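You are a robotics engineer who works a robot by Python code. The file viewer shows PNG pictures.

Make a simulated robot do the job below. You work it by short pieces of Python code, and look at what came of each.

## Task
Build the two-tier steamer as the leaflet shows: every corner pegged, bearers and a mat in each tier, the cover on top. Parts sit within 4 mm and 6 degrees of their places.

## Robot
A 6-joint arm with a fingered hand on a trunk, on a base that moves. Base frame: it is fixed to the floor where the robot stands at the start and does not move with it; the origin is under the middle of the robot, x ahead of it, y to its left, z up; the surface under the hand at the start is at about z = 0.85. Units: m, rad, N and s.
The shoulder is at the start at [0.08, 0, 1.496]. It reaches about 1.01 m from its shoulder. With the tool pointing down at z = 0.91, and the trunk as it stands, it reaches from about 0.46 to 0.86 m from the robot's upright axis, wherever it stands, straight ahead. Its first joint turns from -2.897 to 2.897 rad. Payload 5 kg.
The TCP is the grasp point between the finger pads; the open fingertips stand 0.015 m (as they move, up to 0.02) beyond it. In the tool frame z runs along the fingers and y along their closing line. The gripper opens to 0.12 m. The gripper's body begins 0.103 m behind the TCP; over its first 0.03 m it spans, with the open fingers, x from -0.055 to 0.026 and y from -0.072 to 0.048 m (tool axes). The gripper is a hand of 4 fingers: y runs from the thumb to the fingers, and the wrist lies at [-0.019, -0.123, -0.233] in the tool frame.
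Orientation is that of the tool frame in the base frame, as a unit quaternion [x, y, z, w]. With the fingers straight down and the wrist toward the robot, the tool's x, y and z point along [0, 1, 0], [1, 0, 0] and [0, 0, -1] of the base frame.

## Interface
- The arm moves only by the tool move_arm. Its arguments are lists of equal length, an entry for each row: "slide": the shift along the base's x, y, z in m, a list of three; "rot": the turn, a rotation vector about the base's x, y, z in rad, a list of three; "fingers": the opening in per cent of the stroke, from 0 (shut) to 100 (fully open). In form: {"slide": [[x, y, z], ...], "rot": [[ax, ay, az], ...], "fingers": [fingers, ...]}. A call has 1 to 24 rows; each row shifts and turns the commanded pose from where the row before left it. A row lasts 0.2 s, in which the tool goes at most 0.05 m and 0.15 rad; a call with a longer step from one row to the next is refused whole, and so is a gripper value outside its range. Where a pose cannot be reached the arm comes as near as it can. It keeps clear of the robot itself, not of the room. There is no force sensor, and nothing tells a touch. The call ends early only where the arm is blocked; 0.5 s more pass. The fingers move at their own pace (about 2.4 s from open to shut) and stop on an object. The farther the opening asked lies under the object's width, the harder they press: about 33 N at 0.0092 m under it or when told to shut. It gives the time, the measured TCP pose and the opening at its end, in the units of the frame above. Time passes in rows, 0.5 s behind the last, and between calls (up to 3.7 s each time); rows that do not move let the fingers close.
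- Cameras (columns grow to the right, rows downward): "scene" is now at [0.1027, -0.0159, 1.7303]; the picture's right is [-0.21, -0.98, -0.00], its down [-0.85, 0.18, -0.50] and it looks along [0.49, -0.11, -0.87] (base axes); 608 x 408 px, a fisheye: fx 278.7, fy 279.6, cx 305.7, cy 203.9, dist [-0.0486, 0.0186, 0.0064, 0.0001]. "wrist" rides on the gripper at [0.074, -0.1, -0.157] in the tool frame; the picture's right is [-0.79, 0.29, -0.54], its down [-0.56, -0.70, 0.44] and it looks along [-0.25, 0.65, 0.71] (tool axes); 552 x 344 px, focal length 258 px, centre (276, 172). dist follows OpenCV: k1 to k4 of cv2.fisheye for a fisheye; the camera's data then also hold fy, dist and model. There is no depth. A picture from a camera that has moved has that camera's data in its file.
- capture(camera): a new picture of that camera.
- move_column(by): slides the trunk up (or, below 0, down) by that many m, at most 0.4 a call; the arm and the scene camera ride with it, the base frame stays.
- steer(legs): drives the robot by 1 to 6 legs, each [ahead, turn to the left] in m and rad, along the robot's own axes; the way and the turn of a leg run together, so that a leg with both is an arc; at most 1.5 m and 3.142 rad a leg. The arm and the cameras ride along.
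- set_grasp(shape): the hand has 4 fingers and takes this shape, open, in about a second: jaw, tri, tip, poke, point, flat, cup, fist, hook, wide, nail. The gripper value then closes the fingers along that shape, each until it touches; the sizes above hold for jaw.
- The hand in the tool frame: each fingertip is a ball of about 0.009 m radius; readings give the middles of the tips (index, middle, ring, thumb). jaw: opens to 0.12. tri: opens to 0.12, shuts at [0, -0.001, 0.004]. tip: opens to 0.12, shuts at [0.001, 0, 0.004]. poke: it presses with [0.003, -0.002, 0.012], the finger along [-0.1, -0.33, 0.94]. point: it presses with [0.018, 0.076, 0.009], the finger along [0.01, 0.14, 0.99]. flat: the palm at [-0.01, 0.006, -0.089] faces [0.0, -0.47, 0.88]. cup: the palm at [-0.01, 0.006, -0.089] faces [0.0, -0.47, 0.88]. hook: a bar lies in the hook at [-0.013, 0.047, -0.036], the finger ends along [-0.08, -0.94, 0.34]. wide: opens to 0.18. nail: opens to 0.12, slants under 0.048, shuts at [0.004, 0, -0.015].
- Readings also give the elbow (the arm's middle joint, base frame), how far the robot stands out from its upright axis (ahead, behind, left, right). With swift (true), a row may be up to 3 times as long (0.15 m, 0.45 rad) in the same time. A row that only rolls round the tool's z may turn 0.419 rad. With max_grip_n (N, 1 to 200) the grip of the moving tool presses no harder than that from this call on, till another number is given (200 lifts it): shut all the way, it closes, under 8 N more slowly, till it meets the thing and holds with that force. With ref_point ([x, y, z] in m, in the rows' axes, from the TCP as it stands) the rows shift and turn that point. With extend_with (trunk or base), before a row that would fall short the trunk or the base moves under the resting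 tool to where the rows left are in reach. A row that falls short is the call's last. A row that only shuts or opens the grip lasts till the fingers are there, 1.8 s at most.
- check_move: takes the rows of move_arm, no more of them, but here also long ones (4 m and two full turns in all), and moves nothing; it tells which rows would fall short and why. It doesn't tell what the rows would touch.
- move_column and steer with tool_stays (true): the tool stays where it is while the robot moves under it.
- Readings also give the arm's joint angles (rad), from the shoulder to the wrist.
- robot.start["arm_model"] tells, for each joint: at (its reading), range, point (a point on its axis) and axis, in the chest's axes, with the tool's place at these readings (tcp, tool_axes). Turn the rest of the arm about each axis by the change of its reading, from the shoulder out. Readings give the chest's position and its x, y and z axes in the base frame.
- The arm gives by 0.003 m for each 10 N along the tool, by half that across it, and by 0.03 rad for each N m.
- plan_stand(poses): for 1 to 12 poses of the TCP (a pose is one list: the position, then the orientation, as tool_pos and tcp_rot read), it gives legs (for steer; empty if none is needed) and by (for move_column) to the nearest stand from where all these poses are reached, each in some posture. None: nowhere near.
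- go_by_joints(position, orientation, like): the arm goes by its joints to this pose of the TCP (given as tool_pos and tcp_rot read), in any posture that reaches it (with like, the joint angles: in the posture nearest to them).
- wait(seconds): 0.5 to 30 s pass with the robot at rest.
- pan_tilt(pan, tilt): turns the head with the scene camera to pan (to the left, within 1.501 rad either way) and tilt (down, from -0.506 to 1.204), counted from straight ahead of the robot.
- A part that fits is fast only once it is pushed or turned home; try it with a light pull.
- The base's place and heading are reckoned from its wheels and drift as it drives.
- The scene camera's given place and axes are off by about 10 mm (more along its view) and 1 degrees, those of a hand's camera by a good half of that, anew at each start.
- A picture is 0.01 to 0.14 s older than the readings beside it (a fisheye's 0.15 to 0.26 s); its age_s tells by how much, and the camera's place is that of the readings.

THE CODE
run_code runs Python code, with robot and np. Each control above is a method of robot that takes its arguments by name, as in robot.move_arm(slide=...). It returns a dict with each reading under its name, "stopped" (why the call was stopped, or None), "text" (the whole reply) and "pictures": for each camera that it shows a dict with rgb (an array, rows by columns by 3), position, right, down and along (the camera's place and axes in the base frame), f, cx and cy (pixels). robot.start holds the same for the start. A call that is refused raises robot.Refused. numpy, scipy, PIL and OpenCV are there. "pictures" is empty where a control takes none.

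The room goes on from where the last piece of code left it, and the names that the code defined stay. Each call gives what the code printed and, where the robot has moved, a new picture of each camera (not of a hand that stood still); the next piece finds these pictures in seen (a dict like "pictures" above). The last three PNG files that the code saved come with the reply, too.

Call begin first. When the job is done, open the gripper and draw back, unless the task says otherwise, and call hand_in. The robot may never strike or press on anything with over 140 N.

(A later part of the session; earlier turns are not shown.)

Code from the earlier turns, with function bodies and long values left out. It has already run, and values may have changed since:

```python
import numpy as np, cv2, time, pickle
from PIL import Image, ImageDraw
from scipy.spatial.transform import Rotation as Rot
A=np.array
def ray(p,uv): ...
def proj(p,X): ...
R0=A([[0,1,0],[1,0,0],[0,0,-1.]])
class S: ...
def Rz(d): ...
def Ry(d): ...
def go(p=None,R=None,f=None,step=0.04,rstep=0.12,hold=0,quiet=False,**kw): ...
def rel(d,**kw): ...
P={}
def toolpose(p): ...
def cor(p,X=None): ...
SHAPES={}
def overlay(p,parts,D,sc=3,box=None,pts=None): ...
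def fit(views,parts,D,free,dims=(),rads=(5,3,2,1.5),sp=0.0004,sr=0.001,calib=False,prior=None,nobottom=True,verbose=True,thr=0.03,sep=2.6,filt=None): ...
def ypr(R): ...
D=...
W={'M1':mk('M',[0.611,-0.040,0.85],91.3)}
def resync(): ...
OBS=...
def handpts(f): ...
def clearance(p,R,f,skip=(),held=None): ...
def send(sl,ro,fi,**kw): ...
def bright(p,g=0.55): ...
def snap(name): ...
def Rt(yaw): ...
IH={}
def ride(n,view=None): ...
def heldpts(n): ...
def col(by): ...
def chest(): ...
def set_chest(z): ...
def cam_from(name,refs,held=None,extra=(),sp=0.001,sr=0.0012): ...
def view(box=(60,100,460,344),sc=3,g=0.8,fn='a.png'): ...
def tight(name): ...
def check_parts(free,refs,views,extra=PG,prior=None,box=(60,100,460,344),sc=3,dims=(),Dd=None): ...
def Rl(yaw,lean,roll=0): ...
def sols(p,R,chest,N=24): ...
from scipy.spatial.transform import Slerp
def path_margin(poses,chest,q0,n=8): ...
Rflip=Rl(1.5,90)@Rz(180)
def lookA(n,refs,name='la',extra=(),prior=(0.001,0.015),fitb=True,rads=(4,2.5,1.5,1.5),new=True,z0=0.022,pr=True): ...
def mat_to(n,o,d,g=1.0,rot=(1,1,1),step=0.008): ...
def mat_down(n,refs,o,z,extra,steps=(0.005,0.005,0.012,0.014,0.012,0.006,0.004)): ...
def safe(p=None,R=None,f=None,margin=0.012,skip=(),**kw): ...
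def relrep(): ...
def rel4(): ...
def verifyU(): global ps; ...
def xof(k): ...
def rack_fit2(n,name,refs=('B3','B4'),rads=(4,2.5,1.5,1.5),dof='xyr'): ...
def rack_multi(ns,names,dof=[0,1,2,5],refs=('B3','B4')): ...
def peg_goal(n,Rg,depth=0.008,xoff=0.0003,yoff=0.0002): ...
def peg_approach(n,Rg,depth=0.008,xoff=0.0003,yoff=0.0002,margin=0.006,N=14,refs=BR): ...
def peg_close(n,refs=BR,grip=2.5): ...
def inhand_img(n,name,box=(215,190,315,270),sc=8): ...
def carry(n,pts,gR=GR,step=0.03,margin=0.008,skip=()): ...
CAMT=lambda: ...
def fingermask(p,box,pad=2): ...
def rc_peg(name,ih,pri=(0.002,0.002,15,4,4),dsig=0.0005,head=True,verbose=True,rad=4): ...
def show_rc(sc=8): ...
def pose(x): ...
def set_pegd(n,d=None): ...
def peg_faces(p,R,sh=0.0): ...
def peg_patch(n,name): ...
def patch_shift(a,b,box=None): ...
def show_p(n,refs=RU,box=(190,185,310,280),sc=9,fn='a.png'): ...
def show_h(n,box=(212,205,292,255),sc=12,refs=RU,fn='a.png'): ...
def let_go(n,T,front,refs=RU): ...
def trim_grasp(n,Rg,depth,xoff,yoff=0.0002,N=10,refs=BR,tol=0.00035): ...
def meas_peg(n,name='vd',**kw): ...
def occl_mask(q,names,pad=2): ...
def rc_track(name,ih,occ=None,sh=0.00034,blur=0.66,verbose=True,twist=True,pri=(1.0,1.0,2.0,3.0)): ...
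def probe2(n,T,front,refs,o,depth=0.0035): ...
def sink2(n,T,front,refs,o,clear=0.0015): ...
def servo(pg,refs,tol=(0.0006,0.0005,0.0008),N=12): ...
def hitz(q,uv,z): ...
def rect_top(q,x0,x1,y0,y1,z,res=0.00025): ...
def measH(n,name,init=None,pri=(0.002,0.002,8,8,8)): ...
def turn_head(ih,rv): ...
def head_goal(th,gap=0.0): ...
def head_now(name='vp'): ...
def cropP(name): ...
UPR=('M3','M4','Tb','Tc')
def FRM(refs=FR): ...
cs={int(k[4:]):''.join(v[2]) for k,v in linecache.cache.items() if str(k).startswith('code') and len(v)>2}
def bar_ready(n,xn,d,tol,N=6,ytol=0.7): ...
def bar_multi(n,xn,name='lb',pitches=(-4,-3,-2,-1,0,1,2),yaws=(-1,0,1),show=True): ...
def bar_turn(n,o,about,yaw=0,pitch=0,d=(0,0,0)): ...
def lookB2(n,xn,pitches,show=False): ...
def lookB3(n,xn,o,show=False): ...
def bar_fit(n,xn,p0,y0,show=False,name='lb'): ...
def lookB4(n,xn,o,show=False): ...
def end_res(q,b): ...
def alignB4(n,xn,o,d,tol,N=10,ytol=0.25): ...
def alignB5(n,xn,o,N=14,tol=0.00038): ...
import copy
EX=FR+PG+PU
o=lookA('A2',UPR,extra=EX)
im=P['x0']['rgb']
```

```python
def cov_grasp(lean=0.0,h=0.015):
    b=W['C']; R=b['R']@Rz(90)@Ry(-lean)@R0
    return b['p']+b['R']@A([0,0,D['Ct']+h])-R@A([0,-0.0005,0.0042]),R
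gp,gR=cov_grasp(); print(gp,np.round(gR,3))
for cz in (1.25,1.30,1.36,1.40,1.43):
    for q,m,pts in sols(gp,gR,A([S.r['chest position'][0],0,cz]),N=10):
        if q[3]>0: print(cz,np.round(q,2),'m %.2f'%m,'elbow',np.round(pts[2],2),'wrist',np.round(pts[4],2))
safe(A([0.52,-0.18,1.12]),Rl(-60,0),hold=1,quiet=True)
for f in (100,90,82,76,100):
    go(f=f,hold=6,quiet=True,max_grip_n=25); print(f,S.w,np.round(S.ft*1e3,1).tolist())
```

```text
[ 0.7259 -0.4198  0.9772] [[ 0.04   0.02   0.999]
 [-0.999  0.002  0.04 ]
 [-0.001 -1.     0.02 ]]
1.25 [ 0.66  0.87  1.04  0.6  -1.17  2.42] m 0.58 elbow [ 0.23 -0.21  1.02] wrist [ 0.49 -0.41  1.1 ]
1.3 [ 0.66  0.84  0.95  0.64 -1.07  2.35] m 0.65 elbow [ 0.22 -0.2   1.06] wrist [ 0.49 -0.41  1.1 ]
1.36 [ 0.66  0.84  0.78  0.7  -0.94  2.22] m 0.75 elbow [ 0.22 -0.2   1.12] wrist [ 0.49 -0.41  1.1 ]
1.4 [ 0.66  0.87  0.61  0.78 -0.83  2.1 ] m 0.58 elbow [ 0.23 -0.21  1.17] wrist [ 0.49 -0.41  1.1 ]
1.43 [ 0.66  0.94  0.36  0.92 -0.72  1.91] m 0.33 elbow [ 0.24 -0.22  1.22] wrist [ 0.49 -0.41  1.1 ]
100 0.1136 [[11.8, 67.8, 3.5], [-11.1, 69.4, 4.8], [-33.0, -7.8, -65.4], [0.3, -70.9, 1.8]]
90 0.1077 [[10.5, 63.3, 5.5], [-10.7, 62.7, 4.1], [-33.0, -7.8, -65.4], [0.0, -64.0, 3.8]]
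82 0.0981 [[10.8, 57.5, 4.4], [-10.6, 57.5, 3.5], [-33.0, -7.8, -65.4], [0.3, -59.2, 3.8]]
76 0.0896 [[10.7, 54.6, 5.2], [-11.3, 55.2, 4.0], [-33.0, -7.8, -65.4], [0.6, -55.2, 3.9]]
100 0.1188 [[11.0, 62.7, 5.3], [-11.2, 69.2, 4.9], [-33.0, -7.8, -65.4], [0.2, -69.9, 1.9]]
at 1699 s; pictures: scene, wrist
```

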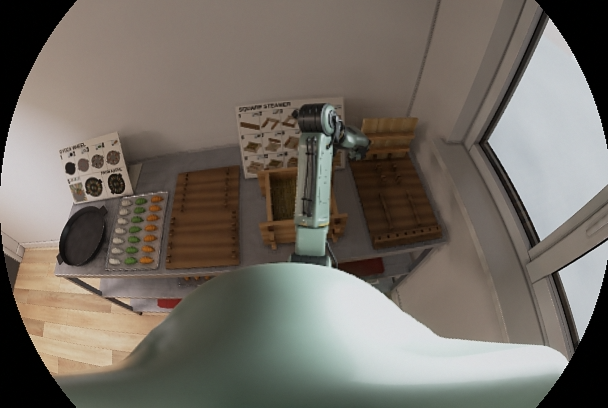

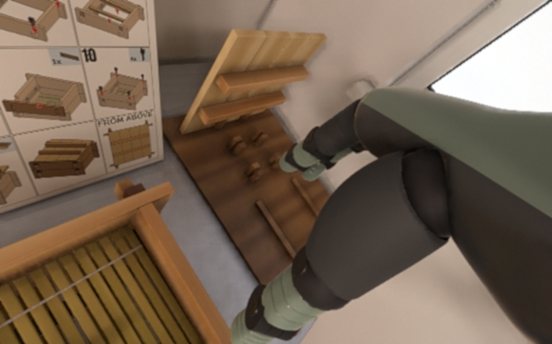

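```python
go(f=30,hold=8,quiet=True); set_chest(1.48); go(hold=2,quiet=True)
safe(A([0.53,-0.18,1.13]),Ry(-35)@Rl(-90,0),hold=1,quiet=True)
safe(A([0.52,-0.21,1.13]),Rflip,hold=1,quiet=True)
safe(A([0.57,-0.39,1.05]),Rflip,hold=1,quiet=True)
set_chest(1.37); go(hold=2,quiet=True); col(-0.004); resync()
vc=[]
for i,p in enumerate([[0.60,-0.40,1.02],[0.66,-0.37,1.02],[0.66,-0.43,1.0],[0.63,-0.42,0.97]]):
    safe(A(p),Rflip,hold=2,quiet=True,margin=0.008); snap('k%d'%i); tight('k%d'%i); vc.append(cor('k%d'%i))
Wc={'C':copy.deepcopy(W['C'])}; Dc=dict(D)
ps=fit(vc+[cor('x0')],Wc,Dc,{'C':'all'},dims=('Ca','Cb','Ct','Cl','Cw','Ch','Cc'),rads=(4,3,2,1.5,1.5),sp=0.0005,sr=0.001,nobottom=False,prior={'C':(0.004,0.02)})
print(np.round(fit.dv[:,:3]*1e3,1)); print(S.r['joint angles'])
a=[overlay(bright(p,0.7),Wc,Dc,2,(0,0,400,344)) for p in ps[:4]]
Image.fromarray(np.vstack([np.hstack(a[:2]),np.hstack(a[2:])])).save('a.png')
```

```text
chest [-0.1201, 0.0003, 1.4772] elbow [0.1849, -0.041, 1.1385]
t 1704.3 p [ 0.5222 -0.1773  1.122 ] err mm [2.2 2.7 2. ] rot err deg [-0.08 -0.14  0.27] w 0.0352
chest [-0.1188, 0.0, 1.3719] elbow [0.1167, -0.1546, 1.0282]
t 1715.0 p [ 0.5692 -0.3907  1.0504] err mm [-0.8 -0.7  0.4] rot err deg [ 0.12 -0.11  0.1 ] w 0.0352
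   (aim offset [0.3 6.  0.5] mm, no stop)
fit: n 2750 med|e| 0.24 px inl 0.77
   C p [ 757.5 -418.2  976.4] ypr [ 92.39  -0.23 -91.13] sd [0.6 0.3 0.4] [0.05 0.11 0.1 ] n 2750
   Ca=231.6(0.4) Cb=230.9(0.5) Ct=12.5(0.4) Cl=218.4(0.4) Cw=17.8(0.1) Ch=25.4(0.3) Cc=39.8(0.1)
[[ 0.   0.2  0.4]
 [ 0.2 -0.3 -0.3]
 [-0.  -0.4  0.3]
 [ 0.4  0.3  0.3]
 [-0.6  0.2 -0.6]]
[0.749, 0.578, 0.0, 1.223, 0.667, -1.14, 2.293]
at 1721 s; pictures: scene, wrist, a.png
```

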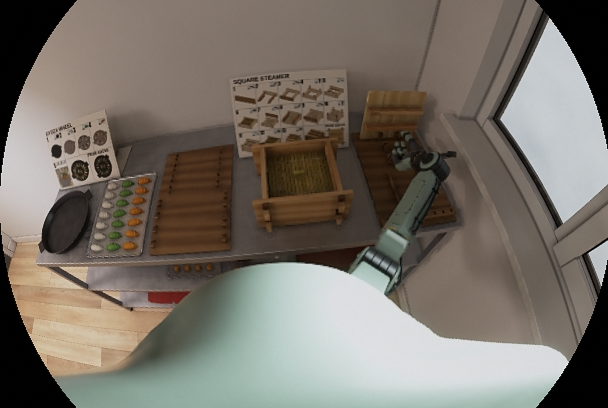

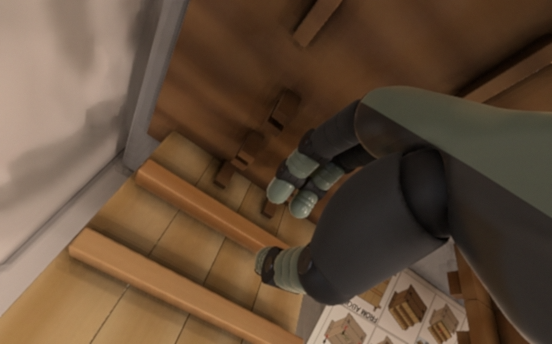

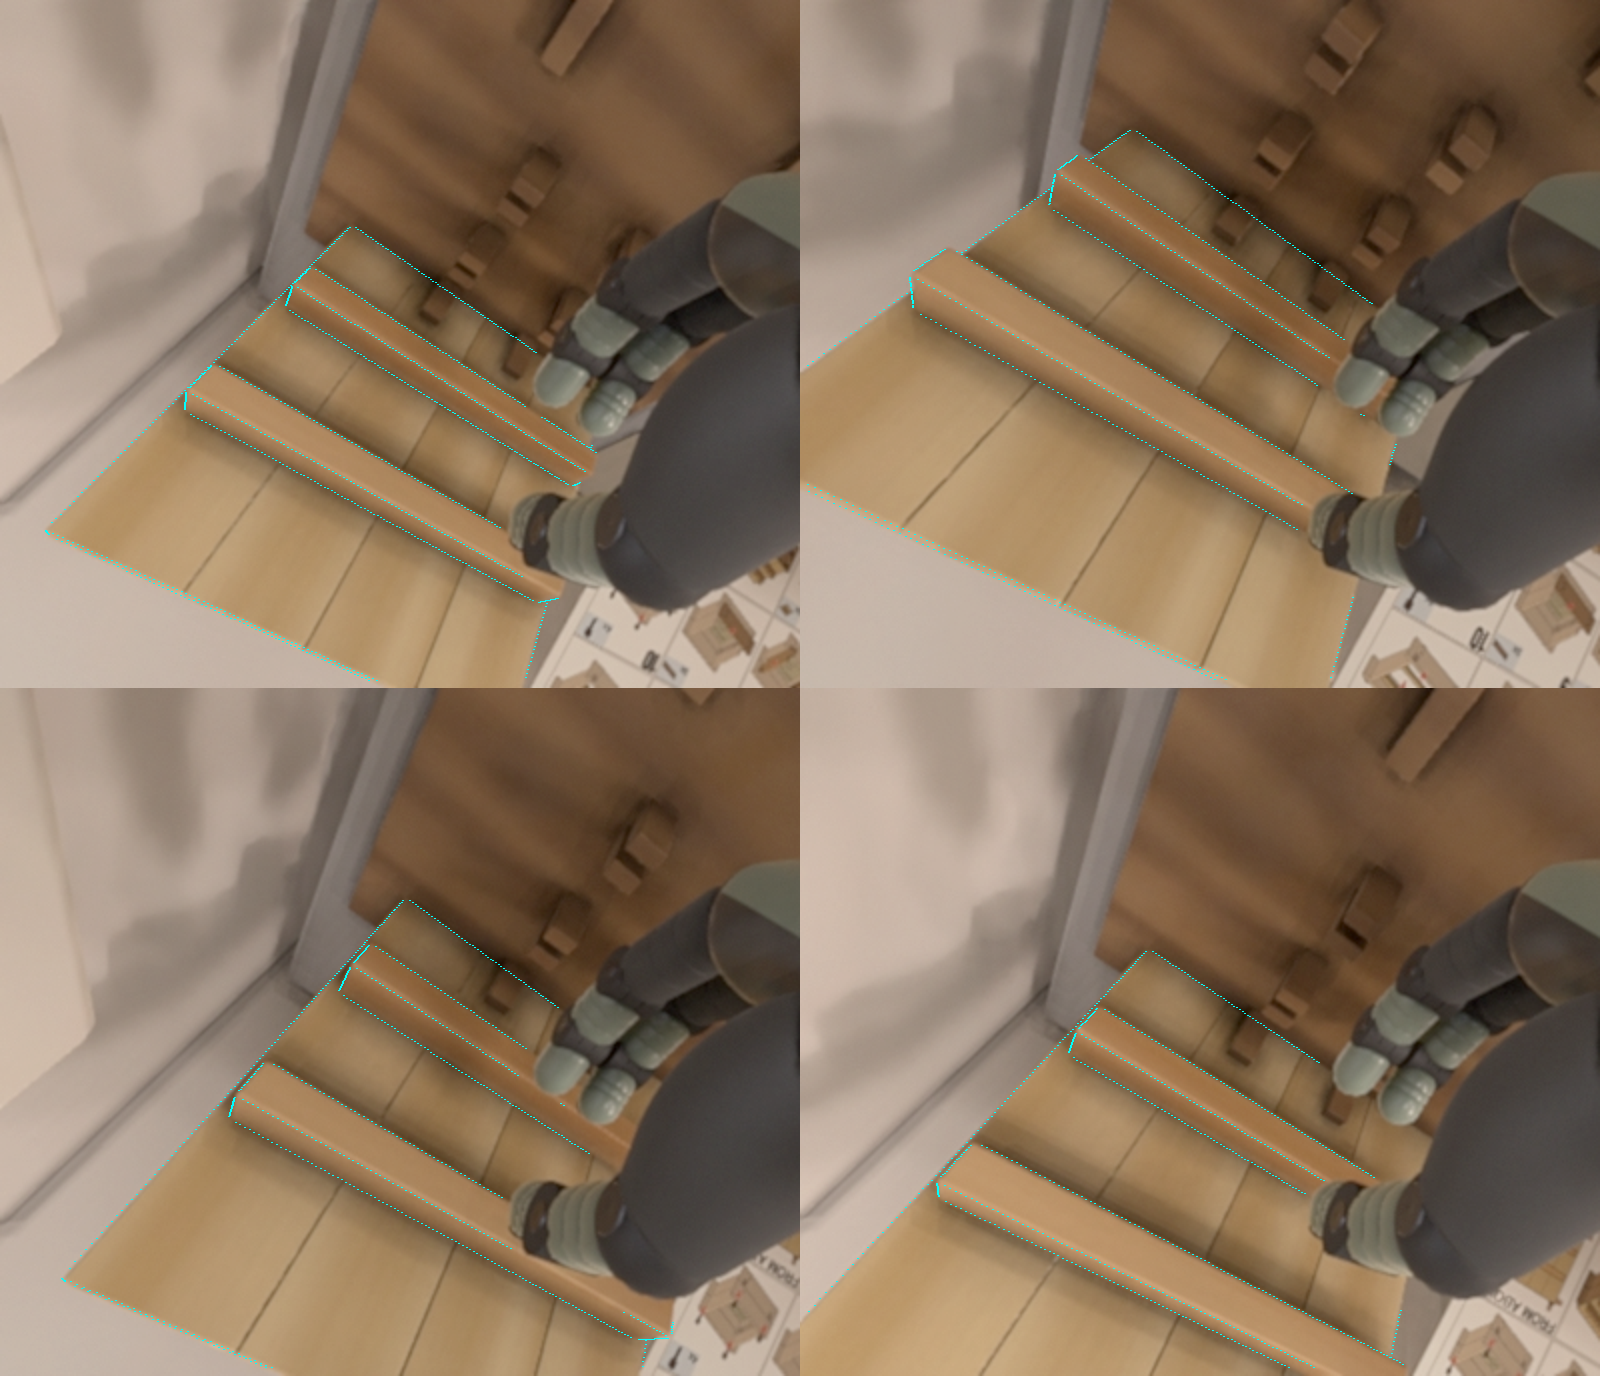

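```python
D.update(Ca=0.2316,Cb=0.2312,Ct=0.0122,Cl=0.2183,Cw=0.018,Ch=0.0253,Cc=0.0398); W['C']=Wc['C']
def zoomg(p,box,sc,g=0.5):
    im=bright(p,g)['rgb'][box[1]:box[3],box[0]:box[2]]; im=cv2.resize(im,None,fx=sc,fy=sc,interpolation=cv2.INTER_CUBIC)
    for x in range((box[0]+9)//10*10,box[2],10):
        cv2.putText(im,str(x),(int((x-box[0]+0.5)*sc)-10,12),0,0.35,(255,255,255)); im[:4,int((x-box[0]+0.5)*sc)]=255
    for y in range((box[1]+9)//10*10,box[3],10):
        cv2.putText(im,str(y),(6,int((y-box[1]+0.5)*sc)+4),0,0.35,(255,255,255)); im[int((y-box[1]+0.5)*sc),:4]=255
    return im
Image.fromarray(zoomg(ps[1],(190,0,370,170),7)).save('a.png'); Image.fromarray(zoomg(ps[0],(190,50,370,200),7)).save('b.png')
```

```text
at 1721 s; pictures: a.png, b.png
```

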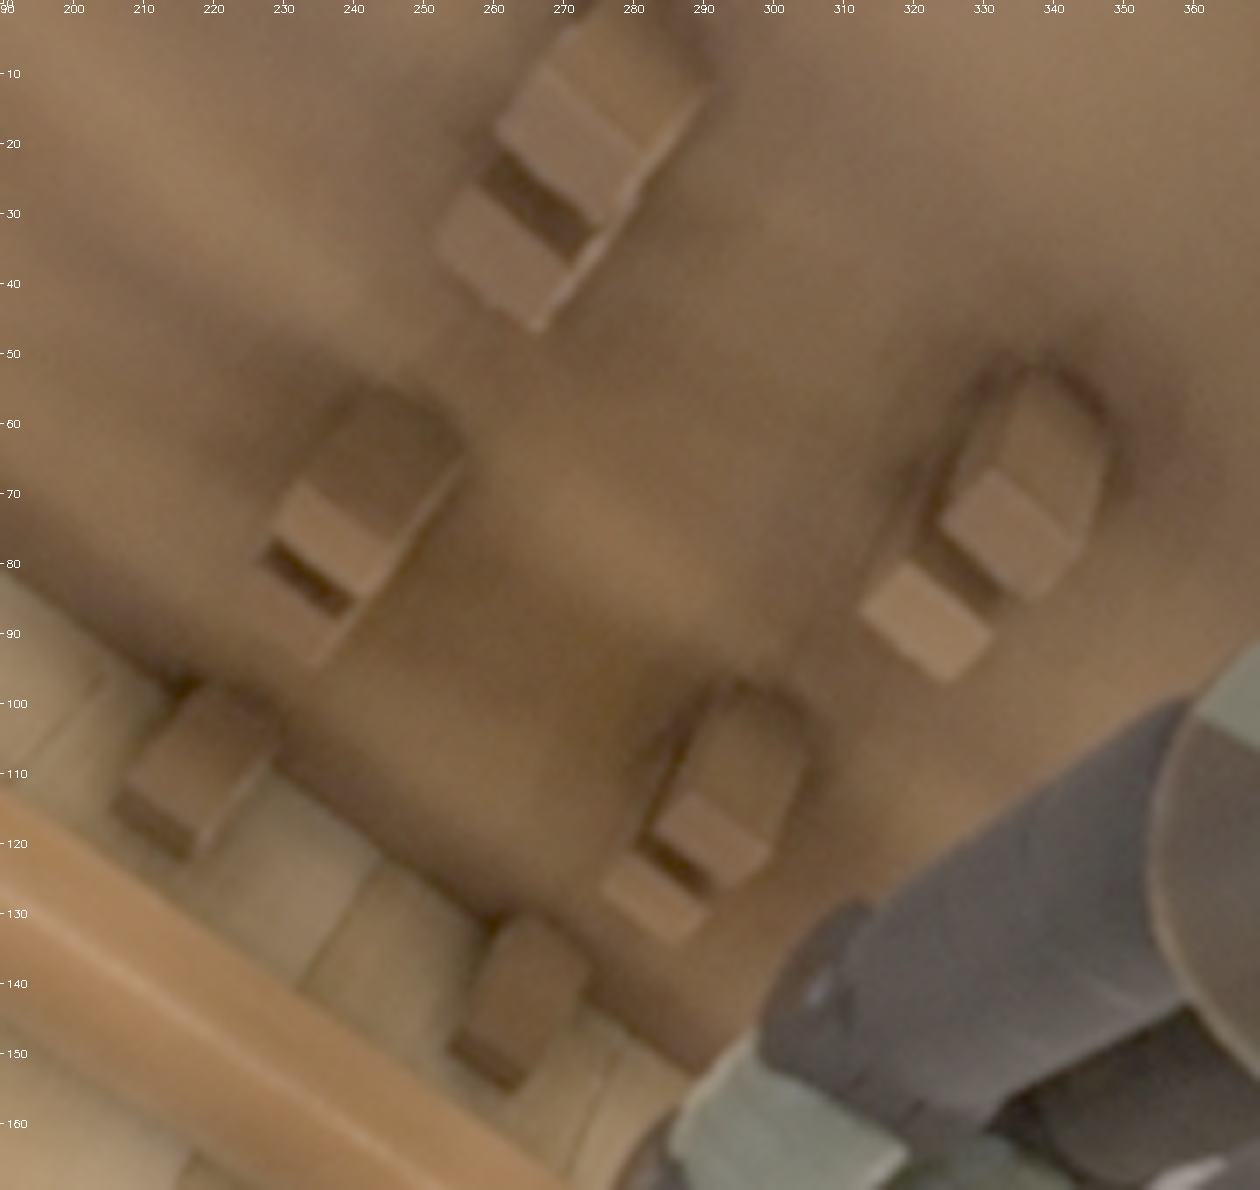

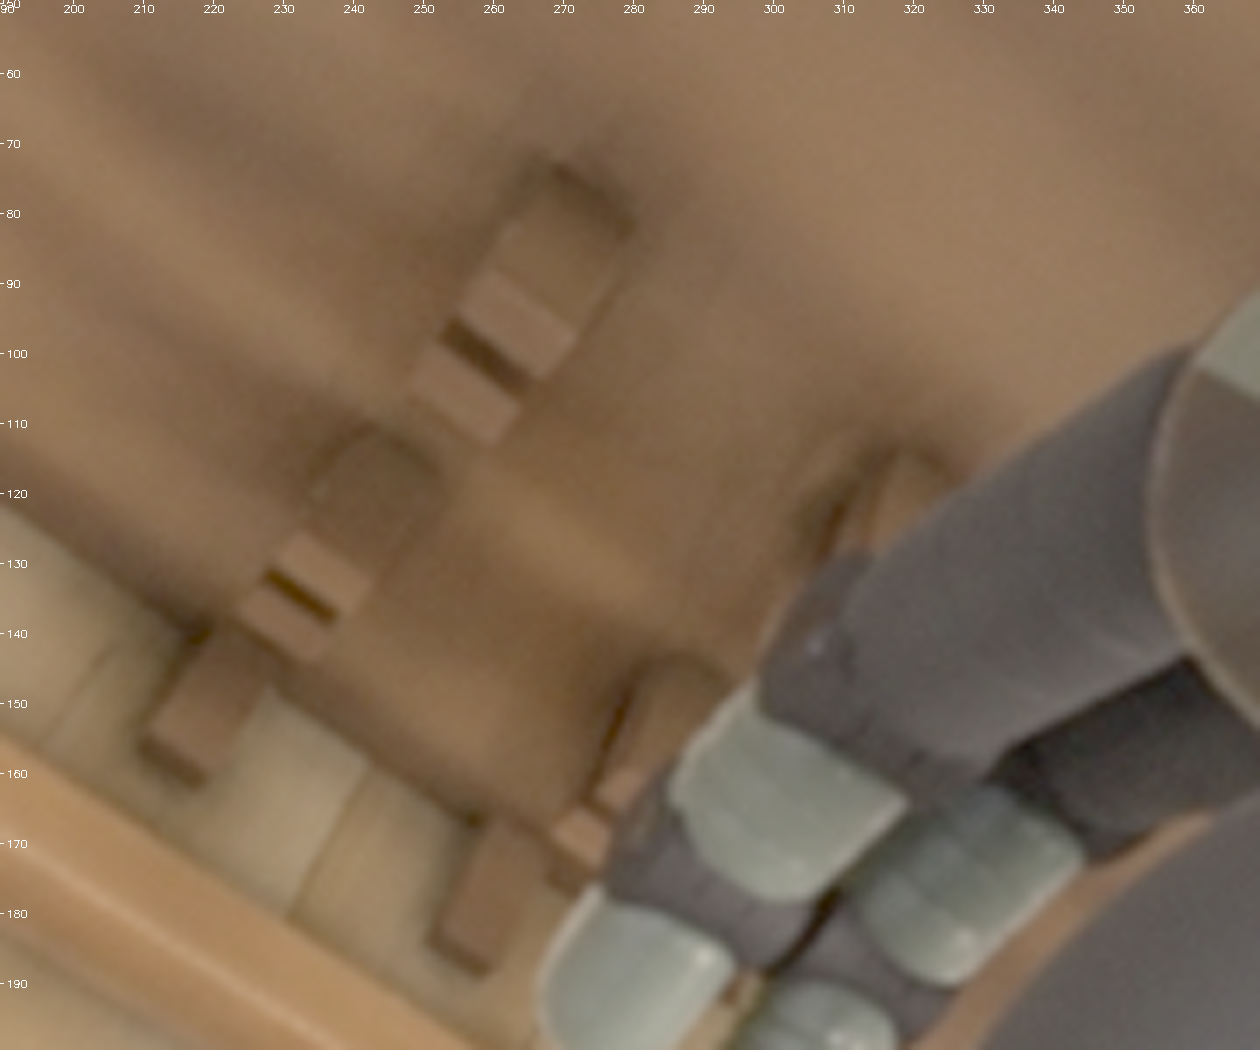

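```python
def tri2(a,ua,b,ub):
    M=np.zeros((3,3)); v=np.zeros(3)
    for p,u in ((a,ua),(b,ub)):
        d=ray(p,A(u,float)); d=np.ravel(d)/np.linalg.norm(d); Pm=np.eye(3)-np.outer(d,d); M+=Pm; v+=Pm@p['position']
    X=np.linalg.solve(M,v); return np.round(X*1e3,1), np.round(np.ravel(proj(a,X[None]))-ua,1)
for ua,ub in (((276.5,31.5),(266,103.5)),((266.5,47),(259.5,113)),((241,85),(238,137.5)),((216,122.5),(217,162)),((253.5,149.5),(251,184.5)),((283,118),(274.5,163.5)),((262.5,156),(258.5,189))):
    print(tri2(ps[1],ua,ps[0],ub))
hp=handpts(95); print(type(hp), np.shape(hp[0]) if isinstance(hp,tuple) else np.shape(hp)); 
H=hp[0] if isinstance(hp,tuple) else hp; H=A(H); print(np.round(H[np.argsort(-H[:,1])[:12]],3))
```

```text
(array([ 614. , -450.3,  894.8]), array([-1.3, -0.3]))
(array([ 630.8, -449.1,  893.3]), array([-0.5, -0.1]))
(array([ 680. , -448.5,  894.6]), array([-1. , -0.1]))
(array([ 752.2, -446.9,  889.4]), array([-0.8, -0. ]))
(array([ 745.6, -389.9,  893.2]), array([0.1, 0. ]))
(array([ 676.6, -393.7,  896.4]), array([-0.4, -0.1]))
(array([ 751.5, -374.2,  887.5]), array([-0.1, -0. ]))
<class 'numpy.ndarray'> (48, 4)
[[ 0.008  0.079 -0.035  0.01 ]
 [ 0.008  0.079 -0.035  0.012]
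 [-0.014  0.079 -0.035  0.012]
 [-0.014  0.079 -0.035  0.01 ]
 [-0.036  0.079 -0.035  0.012]
 [-0.036  0.079 -0.035  0.01 ]
 [ 0.008  0.075 -0.022  0.01 ]
 [-0.014  0.075 -0.022  0.01 ]
 [-0.036  0.075 -0.022  0.01 ]
 [-0.036  0.071 -0.053  0.012]
 [-0.014  0.071 -0.053  0.012]
 [ 0.008  0.071 -0.053  0.012]]
at 1721 s; pictures: none, as the robot has not moved
```

```python
OBS.pop('studs1'); OBS.pop('studs2'); 
OBS['studR']=A([[0.60,-0.468,0.85],[0.78,-0.4465,0.895]]); OBS['studL']=A([[0.60,-0.394,0.85],[0.78,-0.372,0.895]])
gp,gR=cov_grasp(h=0.0138); print(gp)
safe(A([0.665,-0.42,1.005]),gR,step=0.015,hold=1,quiet=True,margin=0.008)
go(f=96,hold=12,quiet=True,max_grip_n=25); print(S.w,np.round(S.ft*1e3,1).tolist())
go(gp+[-0.032,0,0.02],gR,step=0.01,hold=2,quiet=True)
def lookC0(name='kc'):
    snap(name); q,Wr=cam_from(name,('C',)); S.pv=q; S.Wr=Wr
    print('   tool-gp',np.round((S.tp-gp)*1e3,1),'rot',np.round(np.degrees(Rot.from_matrix(S.tR@gR.T).as_rotvec()),2),'med %.2f'%q['med'],S.w); return S.tp-gp
lookC0(); view((0,0,460,344),3)
```

```text
[ 0.7274 -0.4194  0.9753]
0.1133 [[10.8, 64.8, 4.5], [-10.9, 66.0, 5.6], [-33.0, -7.8, -65.4], [-0.5, -67.3, 2.4]]
   tool-gp [-30.6   1.6  20.7] rot [-0.18  0.32 -0.24] med 0.34 0.1133
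at 1727 s; pictures: scene, wrist, a.png
```

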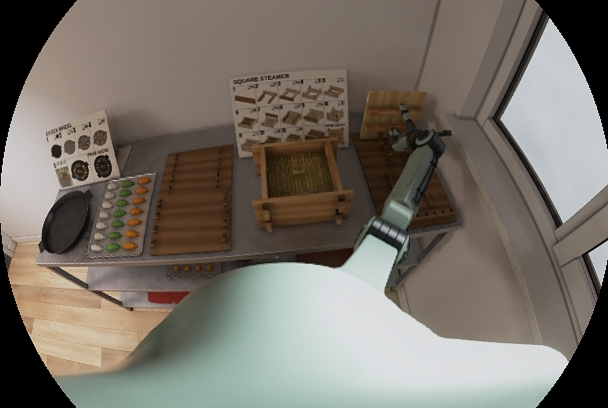

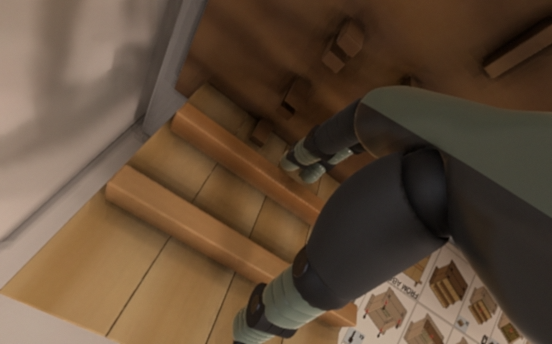

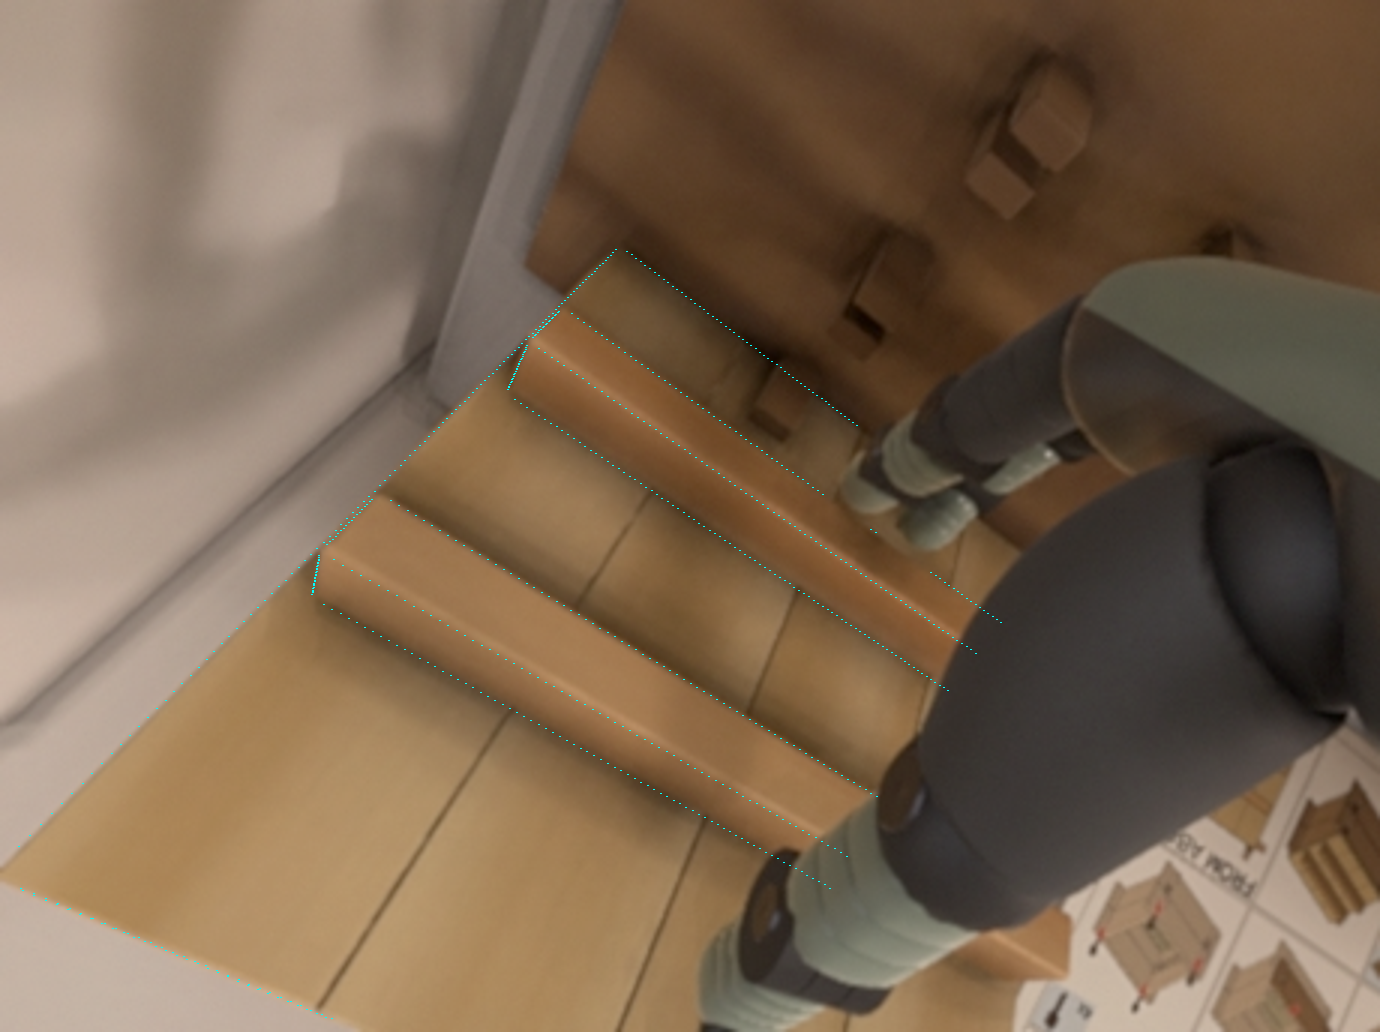

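```python
e=S.tp-gp
go(S.cp+[0,-e[1]-0.0006,-0.010],step=0.004,hold=2,quiet=True); e=lookC0()
go(S.cp+[0,-e[1]-0.0006,-e[2]+0.0003],step=0.004,hold=2,quiet=True); e=lookC0()
if abs(e[1])<0.0025 and abs(e[2])<0.0025:
    go(S.cp+[0.014,0.7*(-e[1]-0.0003),-0.7*e[2]],step=0.004,hold=2,quiet=True); e=lookC0()
    if abs(e[1])<0.0025 and abs(e[2])<0.0025:
        go(S.cp+[-e[0]-0.005,-0.6*e[1],-0.6*e[2]],step=0.003,hold=2,quiet=True); e=lookC0()
print(np.round(S.ft*1e3,1).tolist()); view((0,0,460,344),3)
```

```text
tool-gp [-31.5  -0.1   9.5] rot [-0.22  0.34 -0.18] med 0.26 0.1133
   tool-gp [-32.4  -1.4   0.6] rot [-0.18  0.26 -0.29] med 0.26 0.1133
   tool-gp [-17.8  -0.9   0.7] rot [-0.21  0.29 -0.17] med 0.25 0.1133
   tool-gp [-5.  -0.8 -0.7] rot [-0.23  0.27 -0.27] med 0.35 0.1133
[[10.8, 64.8, 4.5], [-10.9, 66.0, 5.6], [-33.0, -7.8, -65.4], [-0.5, -67.3, 2.4]]
at 1732 s; pictures: scene, wrist, a.png
```

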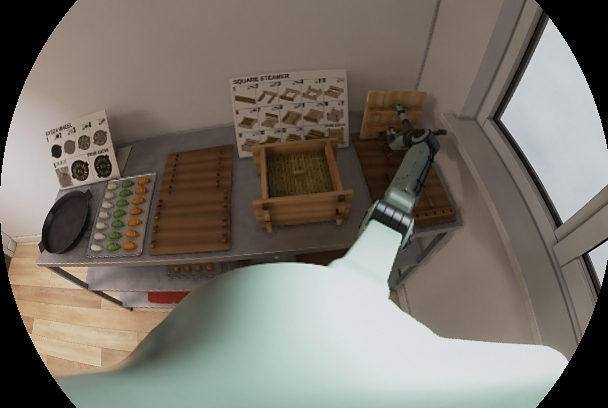

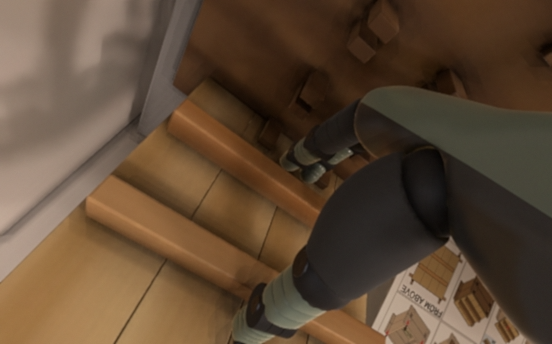

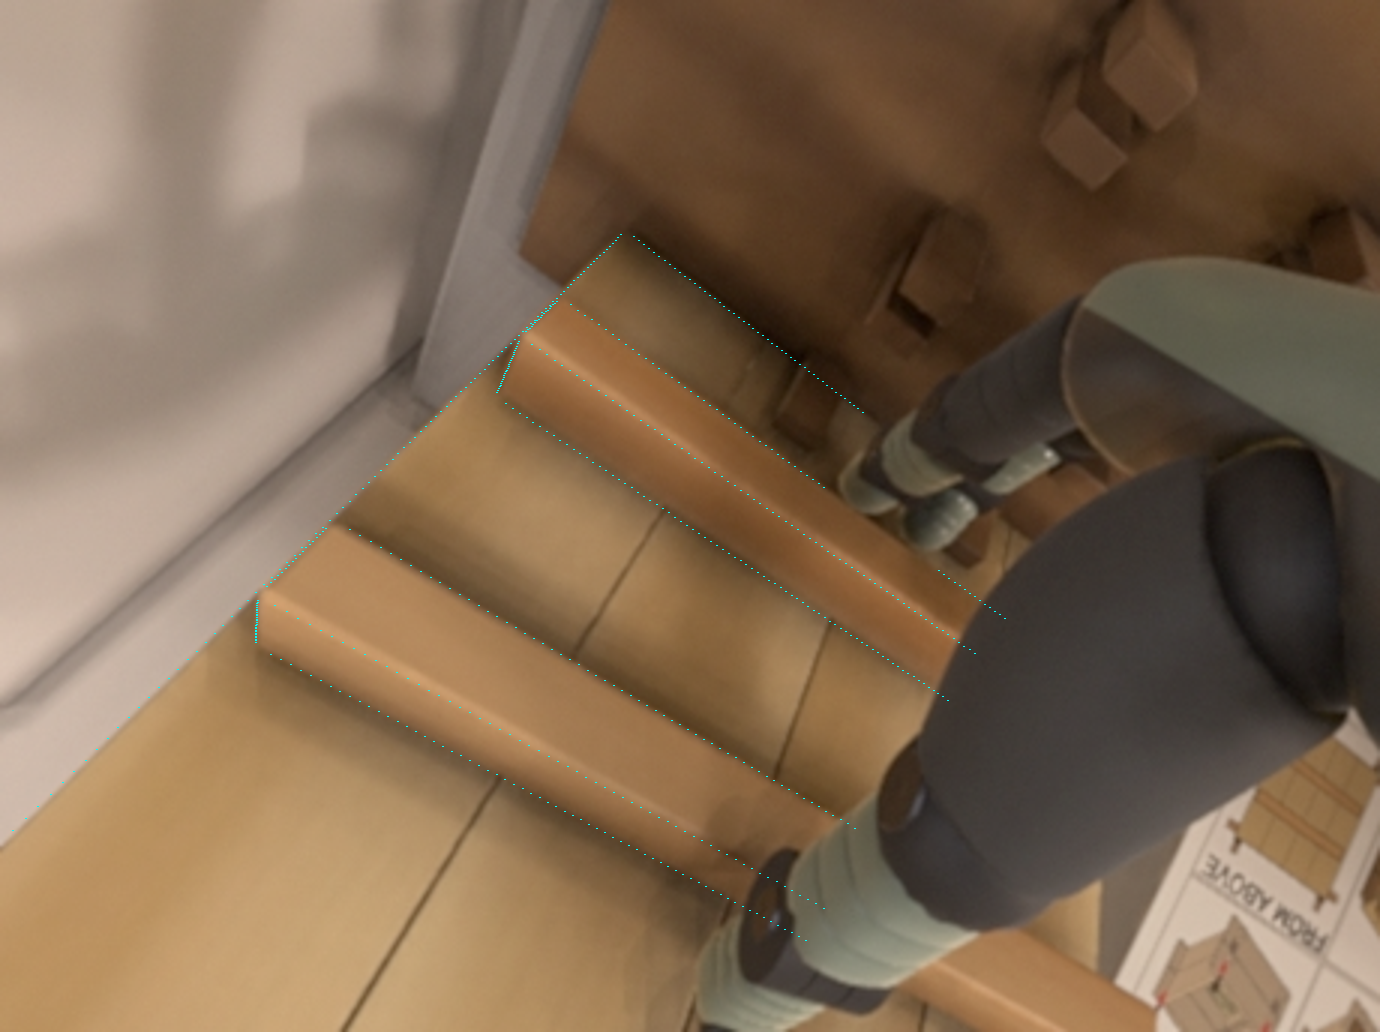

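```python
go(S.cp+[-e[0]-0.0005,-0.6*e[1],-0.6*e[2]],step=0.002,hold=2,quiet=True); e=lookC0()
if abs(e[0])<0.002 and abs(e[2])<0.002:
    go(f=86,hold=5,quiet=True,max_grip_n=25); print(S.w,np.round(S.ft*1e3,1).tolist()); e=lookC0()
    go(f=0,hold=6,max_grip_n=25); print(S.w,np.round(S.ft*1e3,1).tolist()); e=lookC0()
view((0,0,460,344),3)
```

```text
tool-gp [-0.1  0.6  0.2] rot [-0.28  0.34 -0.2 ] med 0.46 0.1133
0.103 [[11.6, 60.4, 5.0], [-10.5, 58.2, 5.0], [-33.0, -7.6, -72.7], [0.1, -58.8, 3.7]]
   tool-gp [0.2 0.7 1. ] rot [-0.24  0.35 -0.25] med 0.45 0.103
t 1737.5 p [ 0.7279 -0.4192  0.9743] err mm [ 1.2  1.1 -1.4] rot err deg [-0.26 -0.26  0.35] w 0.0965
0.0965 [[11.1, 54.2, 5.1], [-11.6, 53.9, 4.5], [-32.4, -6.4, -76.8], [0.1, -58.2, 4.2]]
   tool-gp [ 0.8  0.6 -0.1] rot [-0.17 -0.14  0.3 ] med 0.32 0.0965
at 1738 s; pictures: scene, wrist, a.png
```

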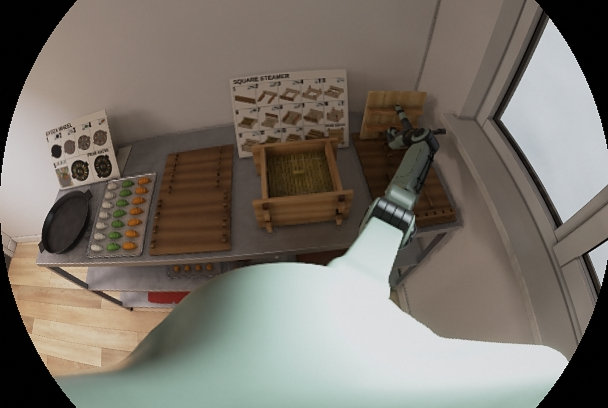

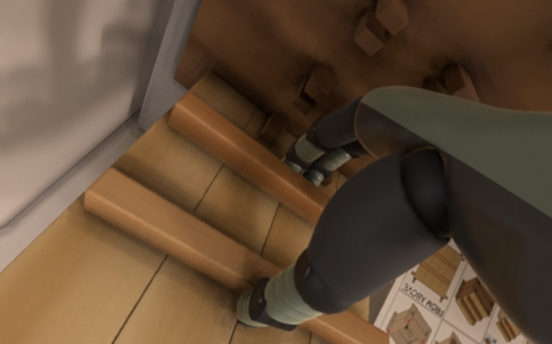

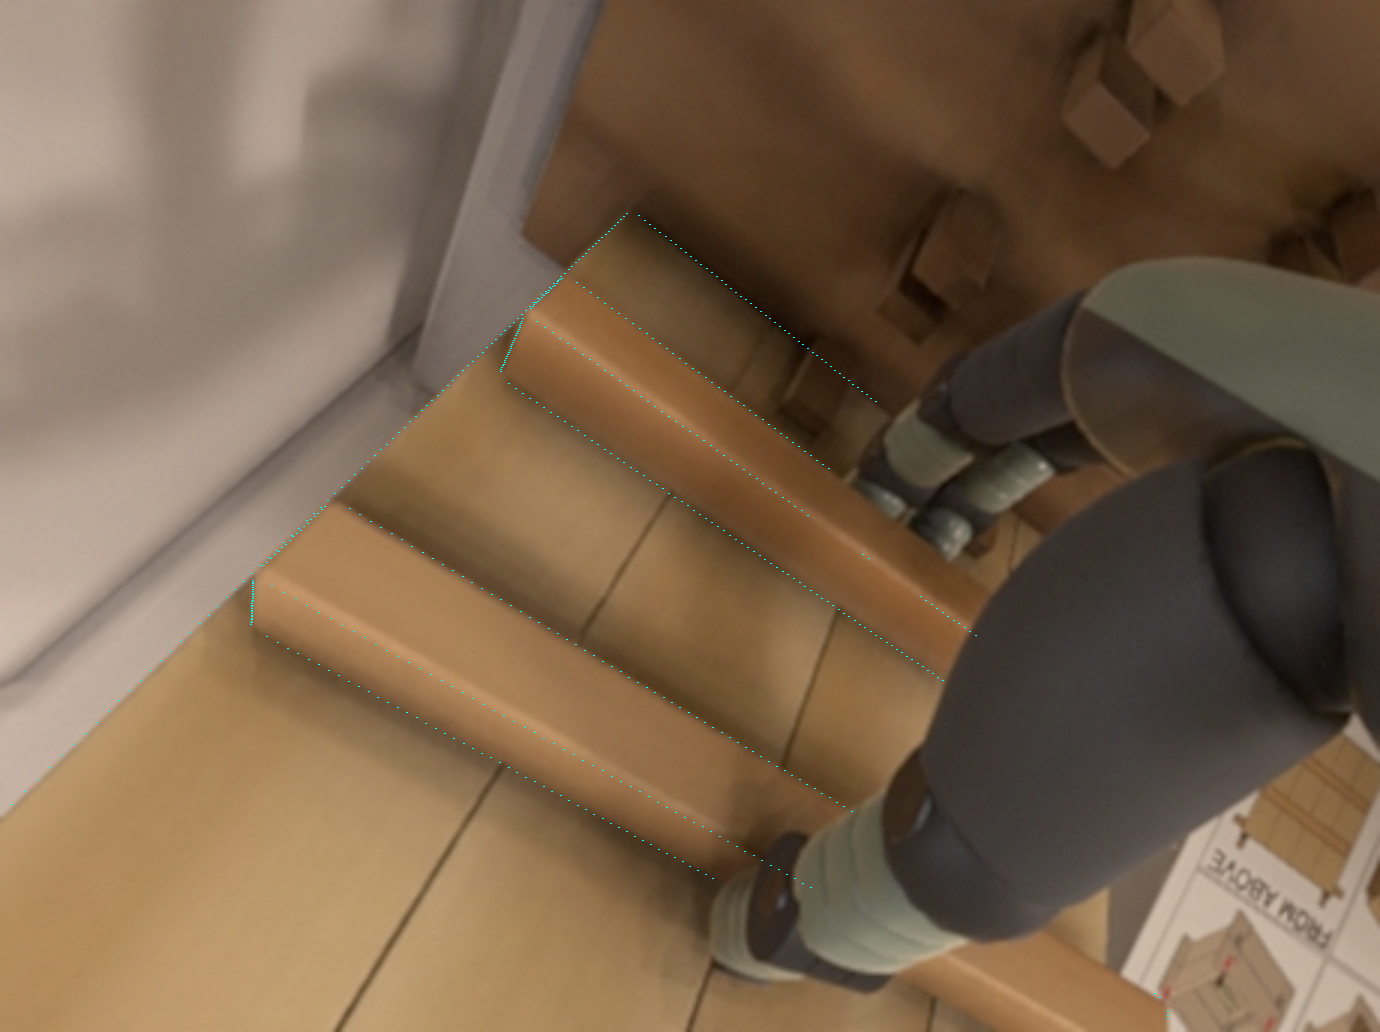

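```python
IH['C']=(S.tR.T@(W['C']['p']-S.tp),S.tR.T@W['C']['R']); IHC0=(IH['C'][0].copy(),IH['C'][1].copy()); print(IH['C'][0])
def inC(name='kc',pr=True):
    snap(name); q=dict(cor(name)); ride('C',name); Wt={'C':W['C']}; tp,tR=toolpose(P[name])
    q=fit([q],Wt,D,{'C':'all'},rads=(5,3,2,1.5,1.5),sp=1e-6,sr=1e-6,nobottom=False,prior={'C':(0.003,0.04)},verbose=False)[0]
    IH['C']=(tR.T@(W['C']['p']-tp),tR.T@W['C']['R']); S.pv=q; S.Wr=Wt
    if pr: print('   in hand',np.round(IH['C'][0]*1e3,1),'turned',np.round(np.degrees(Rot.from_matrix(IH['C'][1]@IHC0[1].T).as_rotvec()),2),'at',np.round(W['C']['p']*1e3,1),'med %.2f'%np.median(abs(fit.e)),S.w)
inC()
for s in (0.006,0.014,0.015,0.02):
    col(s); inC()
print(np.round(S.ft*1e3,1).tolist()); view((0,0,460,344),3)
```

```text
[ 0.0007 -0.0005  0.0293]
   in hand [ 1.1  0.7 29.6] turned [-0.92 -1.08  0.22] at [ 757.2 -419.2  974.2] med 0.22 0.0965
   in hand [ 1.2  0.8 29.7] turned [-0.61 -1.02  0.23] at [ 757.4 -418.   978.8] med 0.32 0.0965
   in hand [ 1.2  0.9 29.7] turned [-0.65 -0.89  0.27] at [ 756.6 -419.4  992.7] med 0.34 0.0965
   in hand [ 1.2  0.8 29.7] turned [-0.67 -0.88  0.31] at [ 757.4 -418.6 1008.5] med 0.34 0.0965
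   in hand [ 1.2  0.9 29.6] turned [-0.77 -0.88  0.32] at [ 757.7 -419.  1028.1] med 0.28 0.0965
[[11.1, 54.2, 5.1], [-11.6, 53.9, 4.5], [-32.4, -6.4, -76.8], [0.1, -58.2, 4.2]]
at 1741 s; pictures: scene, wrist, a.png
```

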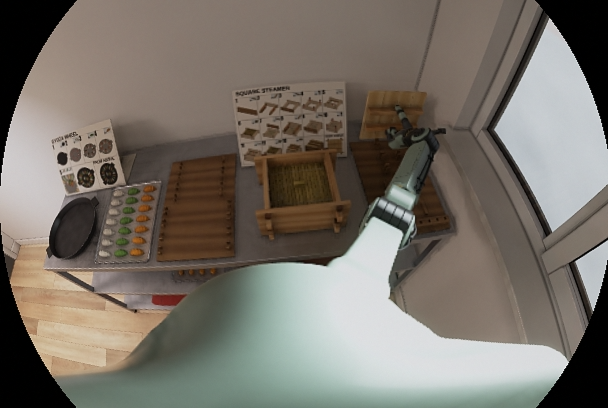

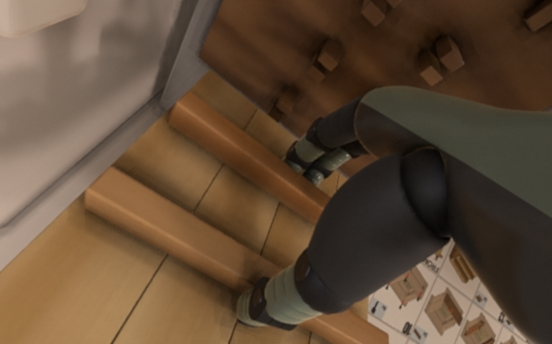

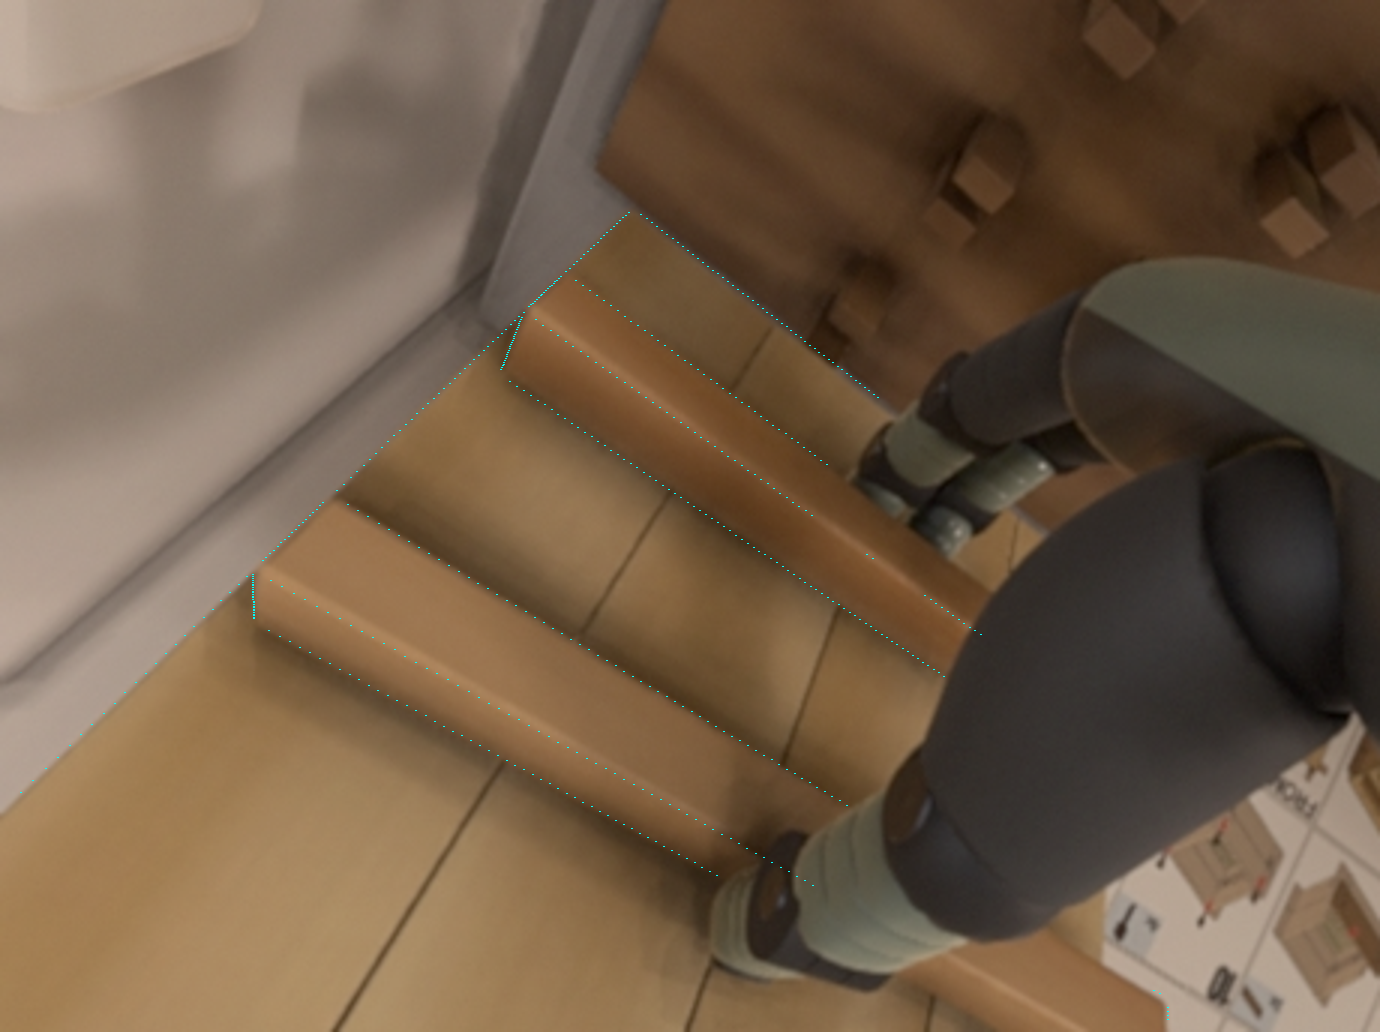

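```python
OBS.pop('cover')
def gridpts(n):
    out=[]
    for bx in SHAPES[W[n]['kind']](D)[0]:
        g=np.stack(np.meshgrid(*[np.linspace(bx[0][i],bx[1][i],max(2,int((bx[1][i]-bx[0][i])/0.02)+2)) for i in range(3)]),-1).reshape(-1,3); out.append(g)
    g=np.vstack(out); return IH[n][0]+g@IH[n][1].T
h0=heldpts('C'); print(h0.shape)
hp_=gridpts('C'); S.held=hp_ if h0.shape[1]==3 else np.c_[hp_,np.zeros(len(hp_))]
j=A(S.r['joint angles'])[[0,1,3,4,5,6]]
posesC=[(S.cp,S.cR),(A([0.67,-0.413,1.06]),Rflip),(A([0.61,-0.38,1.11]),Rflip),(A([0.55,-0.32,1.18]),Rflip),(A([0.52,-0.25,1.20]),Rflip),(A([0.52,-0.18,1.20]),Ry(-35)@Rl(-90,0)),(A([0.52,-0.08,1.15]),Rl(-20,5)),(A([0.51,-0.044,1.09]),Rl(1.5,0))]
for cz in (chest(),1.52):
    print(cz)
    for r in path_margin(posesC,A([-0.12,0,cz]),j): print('  ',r)
for (p0,Ra),(p1,Rb) in zip(posesC[:-1],posesC[1:]):
    sl=Slerp([0,1],Rot.from_matrix([Ra,Rb])); cl=[clearance(p0+(p1-p0)*t,sl(t).as_matrix(),82,held=S.held) for t in np.linspace(0,1,9)]
    print(min(cl,key=lambda c:c[0]))
```

```text
(192, 4)
1.421
   (np.float64(0.63), np.float64(0.07), [0.7, 0.68, 1.17, 0.62, -1.15, 2.37])
   (np.float64(0.5), np.float64(0.06), [0.72, 0.54, 1.56, 0.59, -1.37, 2.5])
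   (np.float64(0.32), np.float64(0.05), [0.71, 0.46, 1.95, 0.57, -1.63, 2.68])
   (np.float64(0.2), np.float64(0.03), [0.63, 0.38, 2.19, 0.51, -1.74, 2.8])
   (np.float64(-0.06), np.float64(0.22), [0.14, 0.52, 2.19, -0.61, -1.95, 1.18])
   (np.float64(0.06), np.float64(0.14), [0.12, 0.51, 2.16, -0.17, -1.95, 0.11])
   (np.float64(0.06), np.float64(0.04), [0.15, 0.43, 2.1, 0.11, -1.89, -0.11])
1.52
   (-9, np.float64(0.26), [0.7, 0.67, 0.89, 0.73, -0.92, 2.16])
   (np.float64(0.65), np.float64(0.08), [0.72, 0.47, 1.39, 0.63, -1.17, 2.35])
   (np.float64(0.46), np.float64(0.06), [0.71, 0.32, 1.84, 0.57, -1.41, 2.54])
   (np.float64(0.34), np.float64(0.03), [0.63, 0.21, 2.08, 0.51, -1.49, 2.66])
   (np.float64(0.21), np.float64(0.18), [0.14, 0.32, 2.12, -0.57, -1.72, 1.34])
   (np.float64(0.28), np.float64(0.15), [0.12, 0.32, 2.08, -0.15, -1.68, 0.16])
   (np.float64(0.32), np.float64(0.04), [0.15, 0.27, 1.99, 0.11, -1.62, -0.14])
(np.float64(0.01923089083209173), 'studR', np.float64(-1.076841298896512))
(np.float64(0.02676292382047875), 'sill', np.float64(0.6311155903210599))
(np.float64(0.053564961491304415), 'sill', np.float64(0.4963681445088697))
(np.float64(0.08106808669730507), 'M3', np.float64(0.3203215776445423))
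(np.float64(0.057364068097243155), 'TR2', np.float64(0.0013011909616564843))
(np.float64(0.10355032592287461), 'M4', np.float64(0.09984468244180111))
(np.float64(0.0654017625323533), 'TL2', np.float64(0.11744923955836883))
at 1741 s; pictures: none, as the robot has not moved
```

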